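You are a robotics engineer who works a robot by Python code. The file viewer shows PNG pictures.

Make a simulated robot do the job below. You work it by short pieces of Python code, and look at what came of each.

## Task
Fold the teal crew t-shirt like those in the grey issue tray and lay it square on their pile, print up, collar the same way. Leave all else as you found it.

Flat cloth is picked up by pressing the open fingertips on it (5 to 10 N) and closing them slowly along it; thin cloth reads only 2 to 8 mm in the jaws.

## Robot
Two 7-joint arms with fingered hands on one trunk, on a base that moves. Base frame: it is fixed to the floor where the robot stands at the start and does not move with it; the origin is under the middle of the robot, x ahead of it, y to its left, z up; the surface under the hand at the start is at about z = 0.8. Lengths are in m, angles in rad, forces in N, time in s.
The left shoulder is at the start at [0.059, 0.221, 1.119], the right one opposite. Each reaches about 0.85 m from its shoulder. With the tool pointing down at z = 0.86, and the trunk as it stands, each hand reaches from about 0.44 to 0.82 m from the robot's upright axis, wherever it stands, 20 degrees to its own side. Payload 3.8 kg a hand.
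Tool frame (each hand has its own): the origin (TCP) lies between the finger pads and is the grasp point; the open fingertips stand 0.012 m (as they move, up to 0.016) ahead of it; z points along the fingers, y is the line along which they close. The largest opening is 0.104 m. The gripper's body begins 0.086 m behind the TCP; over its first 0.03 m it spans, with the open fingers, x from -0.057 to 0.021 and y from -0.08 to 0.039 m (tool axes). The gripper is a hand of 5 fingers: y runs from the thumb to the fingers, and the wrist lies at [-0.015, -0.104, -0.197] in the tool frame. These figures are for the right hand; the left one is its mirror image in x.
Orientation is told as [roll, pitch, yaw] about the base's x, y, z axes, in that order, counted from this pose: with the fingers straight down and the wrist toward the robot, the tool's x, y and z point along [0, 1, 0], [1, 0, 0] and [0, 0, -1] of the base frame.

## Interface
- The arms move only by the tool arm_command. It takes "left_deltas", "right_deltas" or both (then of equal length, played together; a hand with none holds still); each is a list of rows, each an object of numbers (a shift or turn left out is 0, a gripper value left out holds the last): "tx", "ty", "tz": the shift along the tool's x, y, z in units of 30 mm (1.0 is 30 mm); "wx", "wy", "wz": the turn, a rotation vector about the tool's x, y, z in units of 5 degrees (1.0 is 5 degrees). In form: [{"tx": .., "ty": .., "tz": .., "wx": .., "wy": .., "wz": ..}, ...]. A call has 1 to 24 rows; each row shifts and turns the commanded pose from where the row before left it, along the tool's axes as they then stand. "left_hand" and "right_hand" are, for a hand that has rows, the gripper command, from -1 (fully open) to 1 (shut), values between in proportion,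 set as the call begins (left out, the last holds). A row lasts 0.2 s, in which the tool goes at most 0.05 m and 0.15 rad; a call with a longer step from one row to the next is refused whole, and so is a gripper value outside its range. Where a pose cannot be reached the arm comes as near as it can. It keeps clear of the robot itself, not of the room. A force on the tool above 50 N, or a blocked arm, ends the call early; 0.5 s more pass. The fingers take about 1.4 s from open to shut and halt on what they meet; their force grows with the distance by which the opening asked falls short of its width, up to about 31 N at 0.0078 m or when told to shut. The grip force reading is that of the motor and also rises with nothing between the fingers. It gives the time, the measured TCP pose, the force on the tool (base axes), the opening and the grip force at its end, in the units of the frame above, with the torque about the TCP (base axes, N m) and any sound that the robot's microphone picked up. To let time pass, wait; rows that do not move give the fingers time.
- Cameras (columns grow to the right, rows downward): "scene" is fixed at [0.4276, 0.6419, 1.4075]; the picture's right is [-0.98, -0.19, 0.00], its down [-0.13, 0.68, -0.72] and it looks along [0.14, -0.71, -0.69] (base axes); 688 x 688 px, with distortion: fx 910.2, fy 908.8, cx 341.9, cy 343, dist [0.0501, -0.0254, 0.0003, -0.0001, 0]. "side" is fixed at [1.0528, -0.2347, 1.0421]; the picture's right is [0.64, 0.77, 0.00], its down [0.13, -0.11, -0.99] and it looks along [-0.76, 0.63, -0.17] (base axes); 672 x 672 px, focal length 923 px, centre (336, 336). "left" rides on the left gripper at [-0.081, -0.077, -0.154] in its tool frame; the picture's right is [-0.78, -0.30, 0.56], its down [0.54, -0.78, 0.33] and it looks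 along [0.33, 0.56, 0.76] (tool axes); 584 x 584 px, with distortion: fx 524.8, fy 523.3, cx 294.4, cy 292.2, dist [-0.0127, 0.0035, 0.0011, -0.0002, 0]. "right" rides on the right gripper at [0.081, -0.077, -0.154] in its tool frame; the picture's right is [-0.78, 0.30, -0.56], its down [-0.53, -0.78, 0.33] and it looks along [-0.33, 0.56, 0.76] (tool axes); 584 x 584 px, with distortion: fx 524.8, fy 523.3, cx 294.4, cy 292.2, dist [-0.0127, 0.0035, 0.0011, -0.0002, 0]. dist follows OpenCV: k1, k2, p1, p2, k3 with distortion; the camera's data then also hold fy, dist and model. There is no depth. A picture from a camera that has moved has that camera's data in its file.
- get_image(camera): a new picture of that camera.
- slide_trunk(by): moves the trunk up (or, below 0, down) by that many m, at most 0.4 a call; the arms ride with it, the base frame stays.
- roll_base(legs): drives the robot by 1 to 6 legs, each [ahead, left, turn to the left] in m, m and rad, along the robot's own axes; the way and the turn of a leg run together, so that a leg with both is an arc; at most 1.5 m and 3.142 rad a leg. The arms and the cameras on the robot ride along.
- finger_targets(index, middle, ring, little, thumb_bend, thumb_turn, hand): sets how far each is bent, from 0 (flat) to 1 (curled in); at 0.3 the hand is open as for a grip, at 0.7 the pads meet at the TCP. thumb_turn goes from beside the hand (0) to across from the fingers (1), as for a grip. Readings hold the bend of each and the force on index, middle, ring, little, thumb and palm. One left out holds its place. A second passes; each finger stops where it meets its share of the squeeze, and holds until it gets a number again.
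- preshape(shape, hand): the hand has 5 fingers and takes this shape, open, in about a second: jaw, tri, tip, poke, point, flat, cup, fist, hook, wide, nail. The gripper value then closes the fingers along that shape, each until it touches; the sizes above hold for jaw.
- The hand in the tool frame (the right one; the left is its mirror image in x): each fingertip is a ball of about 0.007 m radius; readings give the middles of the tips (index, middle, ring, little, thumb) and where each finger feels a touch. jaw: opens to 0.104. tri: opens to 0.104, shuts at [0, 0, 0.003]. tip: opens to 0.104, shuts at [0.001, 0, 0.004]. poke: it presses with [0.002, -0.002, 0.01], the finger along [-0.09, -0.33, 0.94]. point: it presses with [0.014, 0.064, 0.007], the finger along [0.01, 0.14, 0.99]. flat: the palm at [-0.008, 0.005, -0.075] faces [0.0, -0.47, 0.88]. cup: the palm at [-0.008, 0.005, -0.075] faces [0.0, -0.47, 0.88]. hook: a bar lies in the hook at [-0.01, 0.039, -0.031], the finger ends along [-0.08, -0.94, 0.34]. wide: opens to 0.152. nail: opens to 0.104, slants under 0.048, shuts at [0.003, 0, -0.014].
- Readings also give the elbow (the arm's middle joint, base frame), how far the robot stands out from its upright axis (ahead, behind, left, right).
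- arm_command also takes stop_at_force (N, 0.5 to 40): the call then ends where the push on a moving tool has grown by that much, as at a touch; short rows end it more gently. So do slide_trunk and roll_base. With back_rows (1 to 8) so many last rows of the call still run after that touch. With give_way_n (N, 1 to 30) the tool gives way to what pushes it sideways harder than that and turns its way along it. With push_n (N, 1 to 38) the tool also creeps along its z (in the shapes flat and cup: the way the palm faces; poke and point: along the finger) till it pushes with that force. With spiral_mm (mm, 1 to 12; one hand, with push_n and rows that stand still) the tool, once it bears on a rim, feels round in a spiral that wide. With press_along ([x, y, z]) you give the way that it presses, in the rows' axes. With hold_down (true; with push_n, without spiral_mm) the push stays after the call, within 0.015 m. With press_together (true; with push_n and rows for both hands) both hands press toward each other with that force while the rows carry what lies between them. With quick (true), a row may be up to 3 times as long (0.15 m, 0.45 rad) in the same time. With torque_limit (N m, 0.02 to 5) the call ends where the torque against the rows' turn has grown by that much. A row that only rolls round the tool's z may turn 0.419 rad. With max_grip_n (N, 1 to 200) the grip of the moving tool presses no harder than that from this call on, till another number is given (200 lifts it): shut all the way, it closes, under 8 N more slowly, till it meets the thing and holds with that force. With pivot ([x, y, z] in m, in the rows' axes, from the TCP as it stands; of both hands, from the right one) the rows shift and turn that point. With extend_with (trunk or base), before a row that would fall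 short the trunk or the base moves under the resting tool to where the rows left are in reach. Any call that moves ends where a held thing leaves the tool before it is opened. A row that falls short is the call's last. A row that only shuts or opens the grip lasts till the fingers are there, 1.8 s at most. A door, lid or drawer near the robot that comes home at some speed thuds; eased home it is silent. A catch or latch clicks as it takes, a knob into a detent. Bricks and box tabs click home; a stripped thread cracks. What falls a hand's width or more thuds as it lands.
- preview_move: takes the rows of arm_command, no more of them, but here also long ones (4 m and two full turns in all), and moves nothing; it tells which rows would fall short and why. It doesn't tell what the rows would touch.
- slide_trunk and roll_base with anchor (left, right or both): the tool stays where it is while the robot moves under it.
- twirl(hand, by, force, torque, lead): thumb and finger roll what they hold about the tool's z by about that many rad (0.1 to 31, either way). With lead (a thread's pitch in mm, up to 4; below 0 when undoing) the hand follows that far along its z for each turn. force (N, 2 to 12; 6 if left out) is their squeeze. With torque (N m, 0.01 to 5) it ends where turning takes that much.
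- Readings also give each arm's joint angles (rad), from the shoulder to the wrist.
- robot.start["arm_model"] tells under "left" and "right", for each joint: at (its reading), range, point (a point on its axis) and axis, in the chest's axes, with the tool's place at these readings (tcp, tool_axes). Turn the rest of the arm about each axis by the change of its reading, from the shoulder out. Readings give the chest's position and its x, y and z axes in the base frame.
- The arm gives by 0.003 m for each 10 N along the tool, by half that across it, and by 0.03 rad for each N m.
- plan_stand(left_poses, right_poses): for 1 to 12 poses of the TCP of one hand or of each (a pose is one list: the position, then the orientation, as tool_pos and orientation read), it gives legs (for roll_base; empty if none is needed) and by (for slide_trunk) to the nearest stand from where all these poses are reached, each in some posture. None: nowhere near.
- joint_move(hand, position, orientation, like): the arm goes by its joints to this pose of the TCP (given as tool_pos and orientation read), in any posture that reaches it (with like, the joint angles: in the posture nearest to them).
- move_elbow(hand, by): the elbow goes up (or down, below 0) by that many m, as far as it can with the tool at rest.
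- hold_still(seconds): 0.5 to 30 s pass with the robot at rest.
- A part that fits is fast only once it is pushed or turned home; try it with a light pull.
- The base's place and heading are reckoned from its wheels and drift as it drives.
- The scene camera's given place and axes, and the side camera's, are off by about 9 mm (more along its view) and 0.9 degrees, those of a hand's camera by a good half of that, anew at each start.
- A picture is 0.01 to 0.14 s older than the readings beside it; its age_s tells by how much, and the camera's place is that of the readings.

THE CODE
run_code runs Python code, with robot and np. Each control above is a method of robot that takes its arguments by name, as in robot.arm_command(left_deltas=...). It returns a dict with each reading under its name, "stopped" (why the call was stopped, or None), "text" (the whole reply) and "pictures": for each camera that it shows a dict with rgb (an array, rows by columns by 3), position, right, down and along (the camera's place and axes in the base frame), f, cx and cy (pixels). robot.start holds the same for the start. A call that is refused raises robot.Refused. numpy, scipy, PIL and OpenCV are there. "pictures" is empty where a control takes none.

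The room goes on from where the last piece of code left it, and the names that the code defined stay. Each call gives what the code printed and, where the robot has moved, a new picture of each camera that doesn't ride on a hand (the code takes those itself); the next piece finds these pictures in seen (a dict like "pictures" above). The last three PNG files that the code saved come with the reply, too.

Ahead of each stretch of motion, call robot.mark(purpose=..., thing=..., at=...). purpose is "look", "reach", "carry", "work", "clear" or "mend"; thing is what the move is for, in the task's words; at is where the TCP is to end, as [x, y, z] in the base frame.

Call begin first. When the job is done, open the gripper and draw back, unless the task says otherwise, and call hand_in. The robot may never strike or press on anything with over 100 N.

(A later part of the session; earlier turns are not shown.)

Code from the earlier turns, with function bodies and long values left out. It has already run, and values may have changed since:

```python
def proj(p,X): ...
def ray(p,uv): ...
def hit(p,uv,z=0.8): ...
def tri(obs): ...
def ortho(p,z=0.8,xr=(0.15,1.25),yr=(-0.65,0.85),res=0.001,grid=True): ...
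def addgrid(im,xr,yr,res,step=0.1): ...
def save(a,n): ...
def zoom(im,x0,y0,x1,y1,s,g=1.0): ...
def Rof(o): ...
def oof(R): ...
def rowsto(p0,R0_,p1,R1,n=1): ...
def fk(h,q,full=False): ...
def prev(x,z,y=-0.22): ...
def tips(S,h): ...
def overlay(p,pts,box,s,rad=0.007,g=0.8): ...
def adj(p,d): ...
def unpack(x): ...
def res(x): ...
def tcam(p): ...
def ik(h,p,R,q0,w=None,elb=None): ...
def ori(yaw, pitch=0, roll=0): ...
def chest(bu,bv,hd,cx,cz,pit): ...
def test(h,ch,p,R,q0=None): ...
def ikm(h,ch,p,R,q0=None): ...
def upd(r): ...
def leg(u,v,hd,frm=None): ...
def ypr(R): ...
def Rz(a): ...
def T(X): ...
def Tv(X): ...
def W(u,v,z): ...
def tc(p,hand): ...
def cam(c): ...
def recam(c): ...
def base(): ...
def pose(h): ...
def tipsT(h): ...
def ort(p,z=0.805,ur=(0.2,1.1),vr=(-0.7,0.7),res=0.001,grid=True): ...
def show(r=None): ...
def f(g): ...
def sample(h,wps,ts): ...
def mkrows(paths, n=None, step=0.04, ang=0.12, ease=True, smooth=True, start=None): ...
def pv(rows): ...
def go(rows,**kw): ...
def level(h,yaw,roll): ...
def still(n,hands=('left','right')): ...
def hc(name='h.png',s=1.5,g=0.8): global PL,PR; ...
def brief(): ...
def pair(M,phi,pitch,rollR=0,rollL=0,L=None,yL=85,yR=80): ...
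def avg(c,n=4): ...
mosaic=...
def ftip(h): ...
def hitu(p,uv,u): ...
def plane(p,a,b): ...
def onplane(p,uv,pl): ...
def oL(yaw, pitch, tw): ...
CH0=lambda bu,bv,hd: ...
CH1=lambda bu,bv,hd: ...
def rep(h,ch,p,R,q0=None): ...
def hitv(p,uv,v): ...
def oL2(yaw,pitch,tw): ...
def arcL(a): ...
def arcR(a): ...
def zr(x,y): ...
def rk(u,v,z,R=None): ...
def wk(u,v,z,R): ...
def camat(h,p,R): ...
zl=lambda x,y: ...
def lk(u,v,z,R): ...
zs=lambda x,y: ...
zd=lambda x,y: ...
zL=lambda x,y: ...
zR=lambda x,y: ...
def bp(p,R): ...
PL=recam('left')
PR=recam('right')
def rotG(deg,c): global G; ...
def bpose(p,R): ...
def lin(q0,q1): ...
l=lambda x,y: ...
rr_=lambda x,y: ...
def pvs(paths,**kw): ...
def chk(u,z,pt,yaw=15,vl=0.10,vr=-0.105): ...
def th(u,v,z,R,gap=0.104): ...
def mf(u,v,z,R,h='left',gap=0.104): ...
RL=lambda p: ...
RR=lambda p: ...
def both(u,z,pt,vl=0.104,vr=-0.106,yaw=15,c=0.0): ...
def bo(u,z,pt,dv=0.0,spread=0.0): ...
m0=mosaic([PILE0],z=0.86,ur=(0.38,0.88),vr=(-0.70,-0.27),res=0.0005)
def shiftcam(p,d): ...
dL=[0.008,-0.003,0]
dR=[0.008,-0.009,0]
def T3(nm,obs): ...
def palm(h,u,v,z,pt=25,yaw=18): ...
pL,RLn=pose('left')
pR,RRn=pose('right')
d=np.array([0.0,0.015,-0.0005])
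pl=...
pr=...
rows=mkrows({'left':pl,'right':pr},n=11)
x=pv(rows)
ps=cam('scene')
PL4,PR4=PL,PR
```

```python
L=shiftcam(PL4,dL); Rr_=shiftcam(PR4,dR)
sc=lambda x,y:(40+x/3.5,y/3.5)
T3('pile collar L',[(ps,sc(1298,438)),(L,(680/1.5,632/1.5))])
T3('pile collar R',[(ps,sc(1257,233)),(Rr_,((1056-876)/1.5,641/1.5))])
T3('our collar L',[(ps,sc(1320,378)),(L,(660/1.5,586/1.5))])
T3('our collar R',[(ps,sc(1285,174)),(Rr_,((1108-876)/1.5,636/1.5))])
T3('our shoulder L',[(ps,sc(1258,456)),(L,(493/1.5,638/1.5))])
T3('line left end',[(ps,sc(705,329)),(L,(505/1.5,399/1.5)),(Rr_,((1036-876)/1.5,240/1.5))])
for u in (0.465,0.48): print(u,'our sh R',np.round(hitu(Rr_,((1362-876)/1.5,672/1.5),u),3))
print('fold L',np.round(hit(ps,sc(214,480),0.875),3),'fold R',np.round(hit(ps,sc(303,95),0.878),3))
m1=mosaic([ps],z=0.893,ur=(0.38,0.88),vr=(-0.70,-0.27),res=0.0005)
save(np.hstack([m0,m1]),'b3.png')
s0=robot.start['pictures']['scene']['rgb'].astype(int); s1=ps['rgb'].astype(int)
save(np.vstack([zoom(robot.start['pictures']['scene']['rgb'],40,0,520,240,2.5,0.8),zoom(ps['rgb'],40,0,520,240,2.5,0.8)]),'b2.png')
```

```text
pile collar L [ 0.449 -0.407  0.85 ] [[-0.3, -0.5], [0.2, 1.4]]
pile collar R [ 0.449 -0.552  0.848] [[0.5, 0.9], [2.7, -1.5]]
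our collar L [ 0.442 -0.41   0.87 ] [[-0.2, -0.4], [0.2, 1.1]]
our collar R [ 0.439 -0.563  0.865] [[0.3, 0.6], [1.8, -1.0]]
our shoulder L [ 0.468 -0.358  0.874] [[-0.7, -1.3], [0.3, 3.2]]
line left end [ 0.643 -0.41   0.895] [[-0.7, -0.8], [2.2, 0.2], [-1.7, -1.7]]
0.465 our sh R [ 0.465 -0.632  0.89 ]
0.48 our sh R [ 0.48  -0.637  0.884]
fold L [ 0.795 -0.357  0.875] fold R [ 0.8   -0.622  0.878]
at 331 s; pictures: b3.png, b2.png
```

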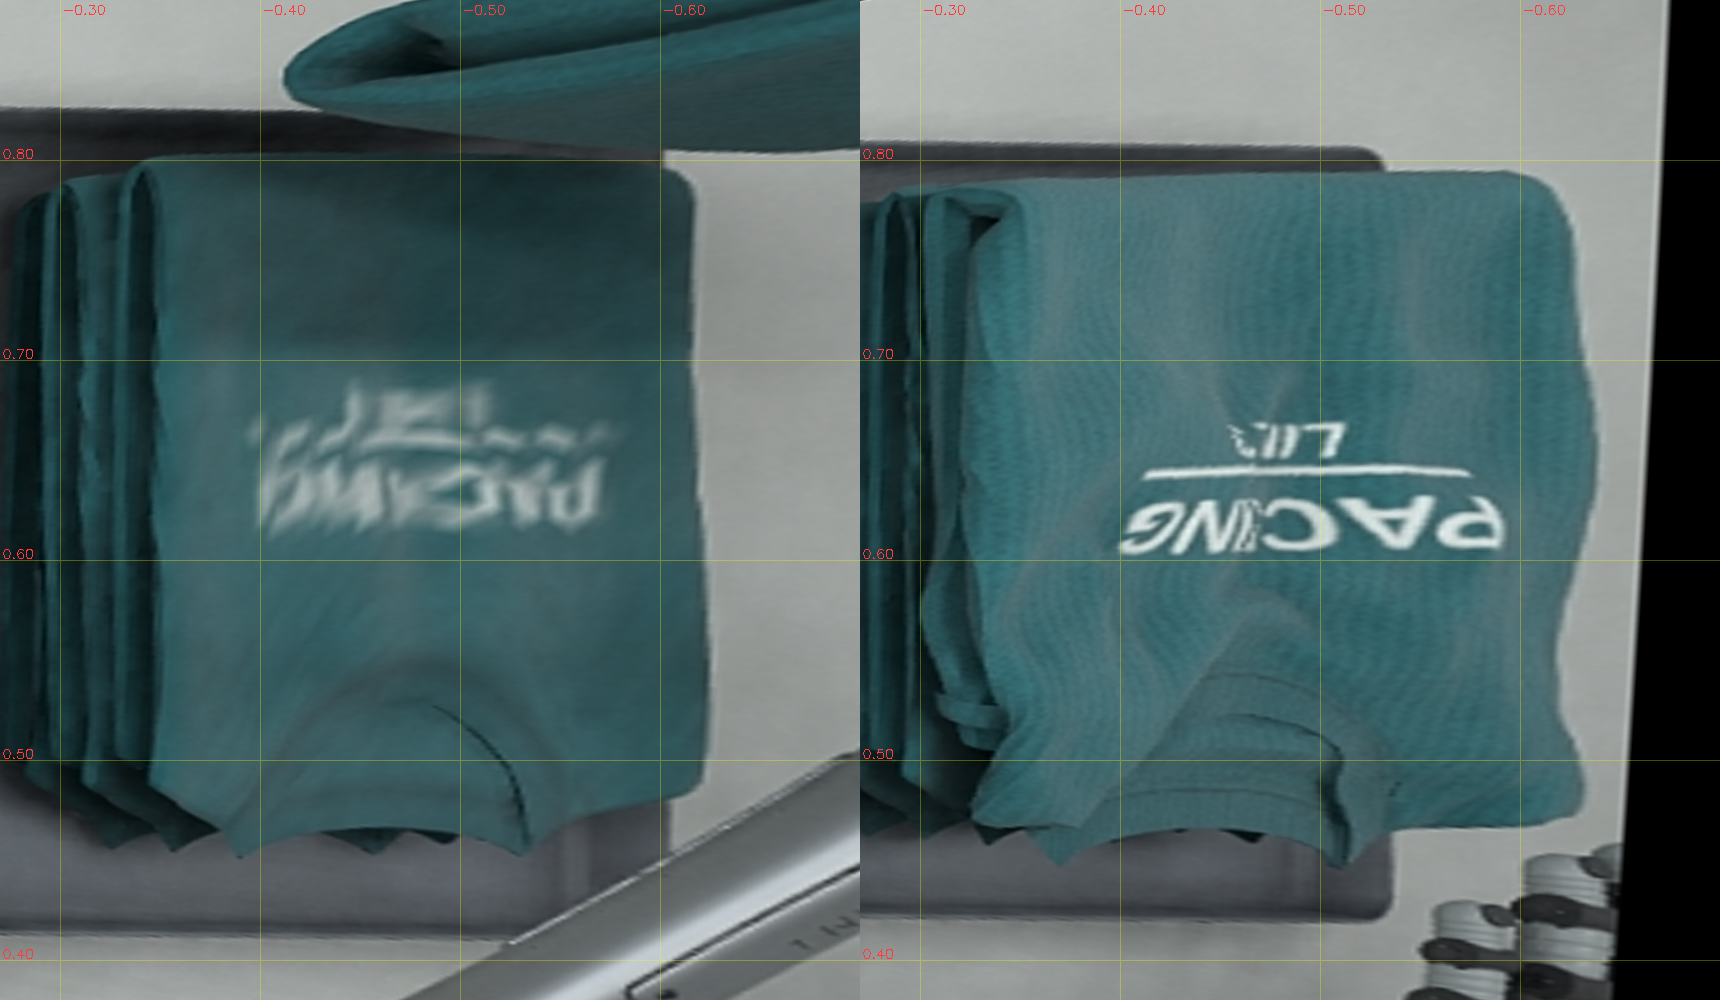

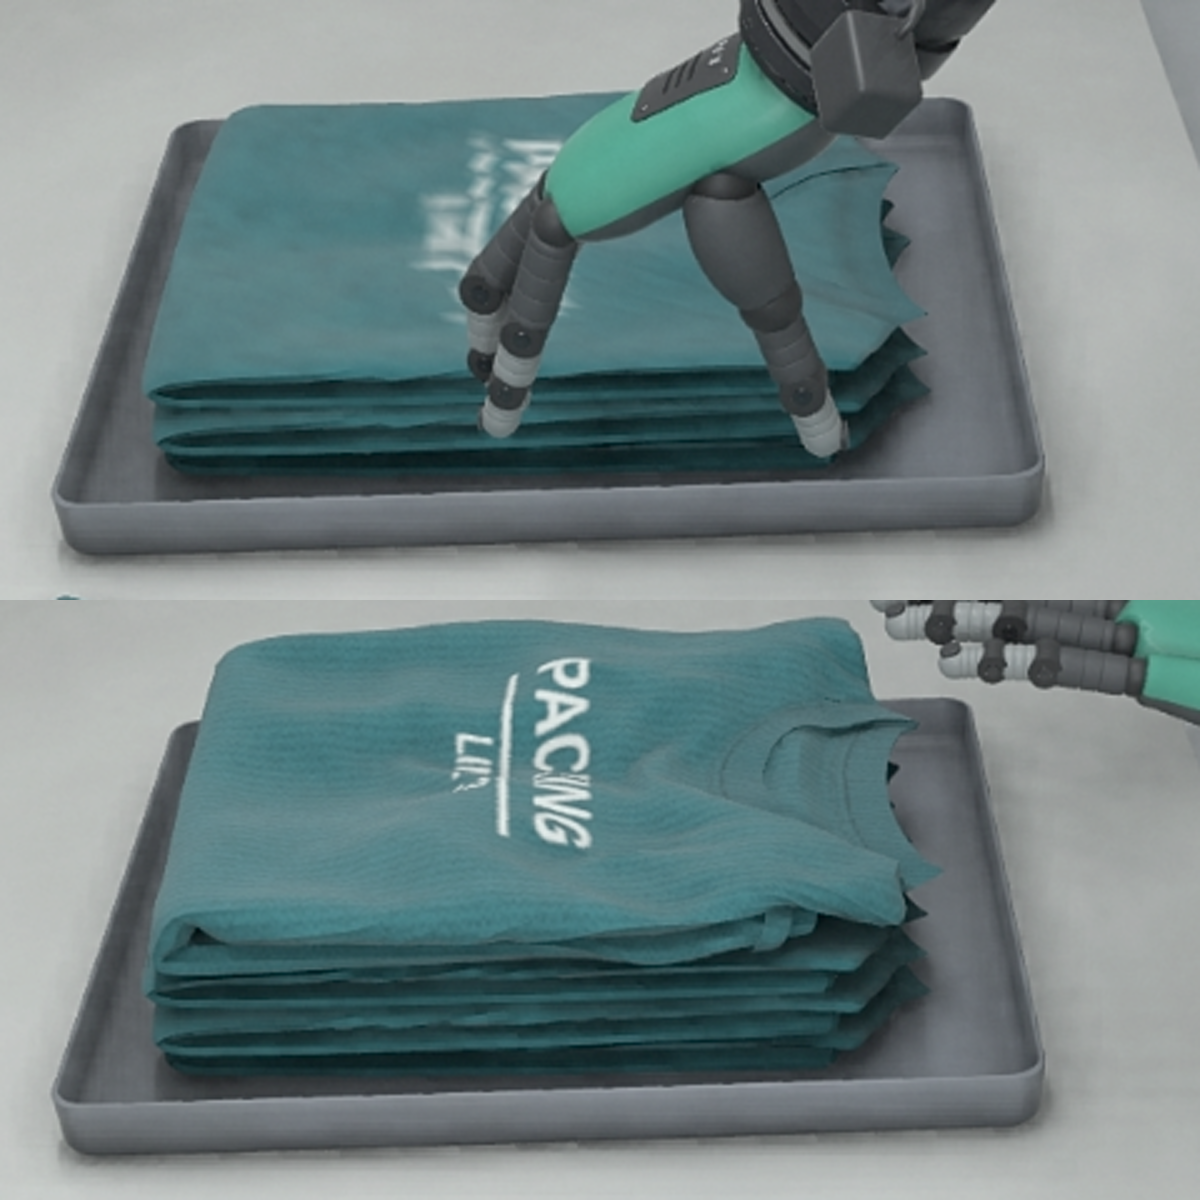

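```python
robot.mark(purpose='clear',thing='grey issue tray',at=W(0.266,-0.367,0.926).tolist())
r=robot.roll_base(legs=[[-0.14,0,0]]); upd(r); show()
p2=cam('scene'); save(zoom(p2['rgb'],40,0,520,240,3.5,0.8),'b1.png')
```

```text
stopped None t 332.8 base [-0.232 -0.46  -0.872] trunk [-0.201, 0.255] chest [-0.217 -0.459  1.127] pitch 9.9 out [0.58, 0.35, 0.52, 0.55]
left [ 0.2676 -0.3681  0.9253] [-14.5  41.7   0.3] F [-0.  -0.1 -0.4] gap 0.096 gf 0.0 [0.0, 0.0, 0.0, 0.1, 0.0, 0.0] q [0.6, 0.972, -0.867, 2.409, -0.246, -0.979, 1.215] elb [-0.08 -0.01  0.96]
right [ 0.2675 -0.5878  0.9253] [15.6 41.   0.1] F [0.3 0.  0.2] gap 0.0 gf 0.1 [0.0, 0.0, 0.0, 0.0, 0.0, 0.1] q [0.667, 1.161, -0.906, 2.419, -0.201, -0.862, 1.335] elb [-0.1  -0.94  1.01]
at 333 s; pictures: scene, side, b1.png
```

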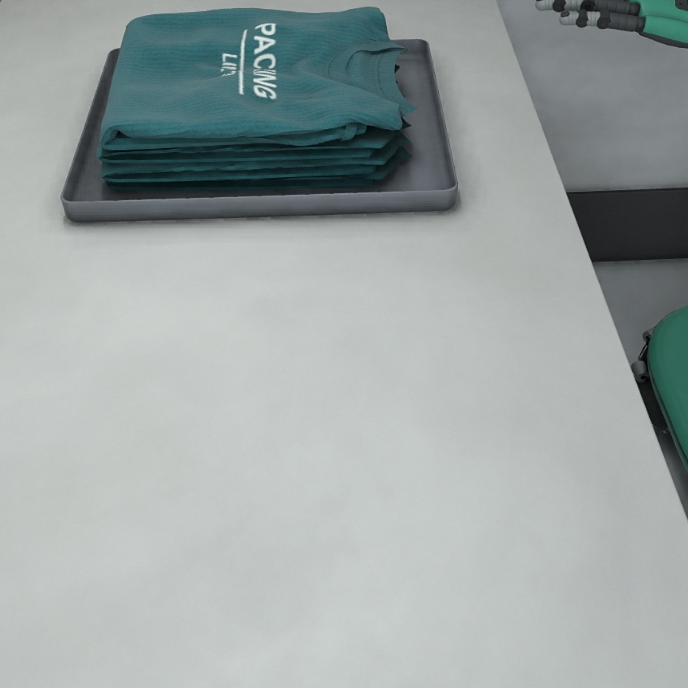

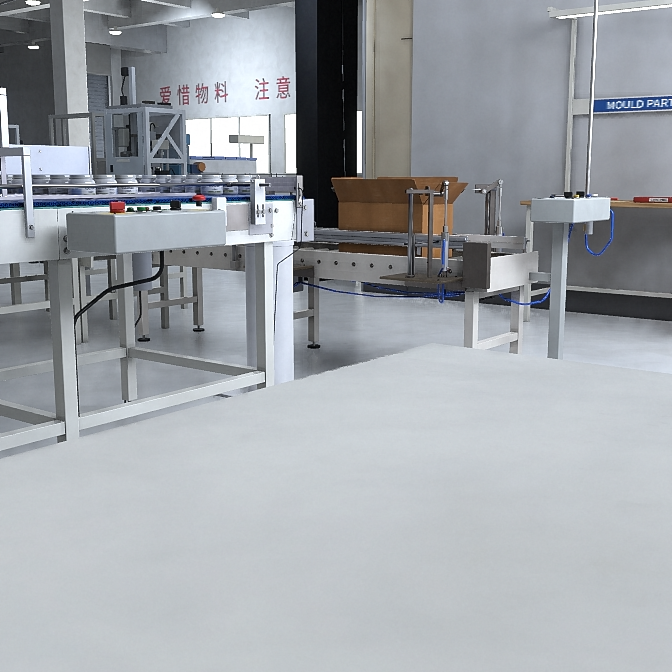

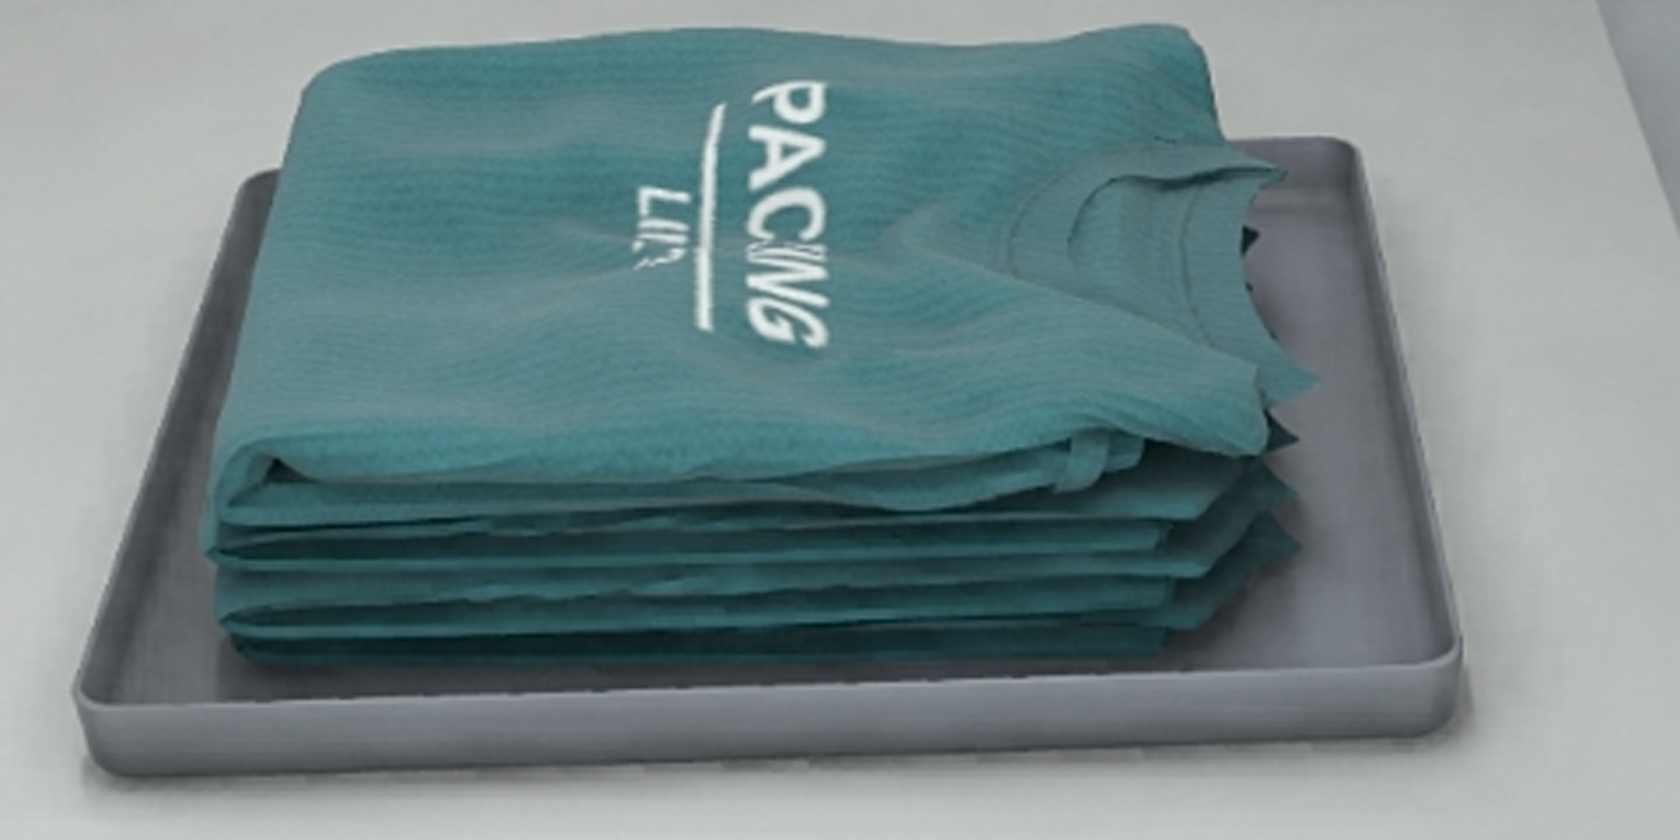

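Request:
hand_in()

```text
Handed in.
```

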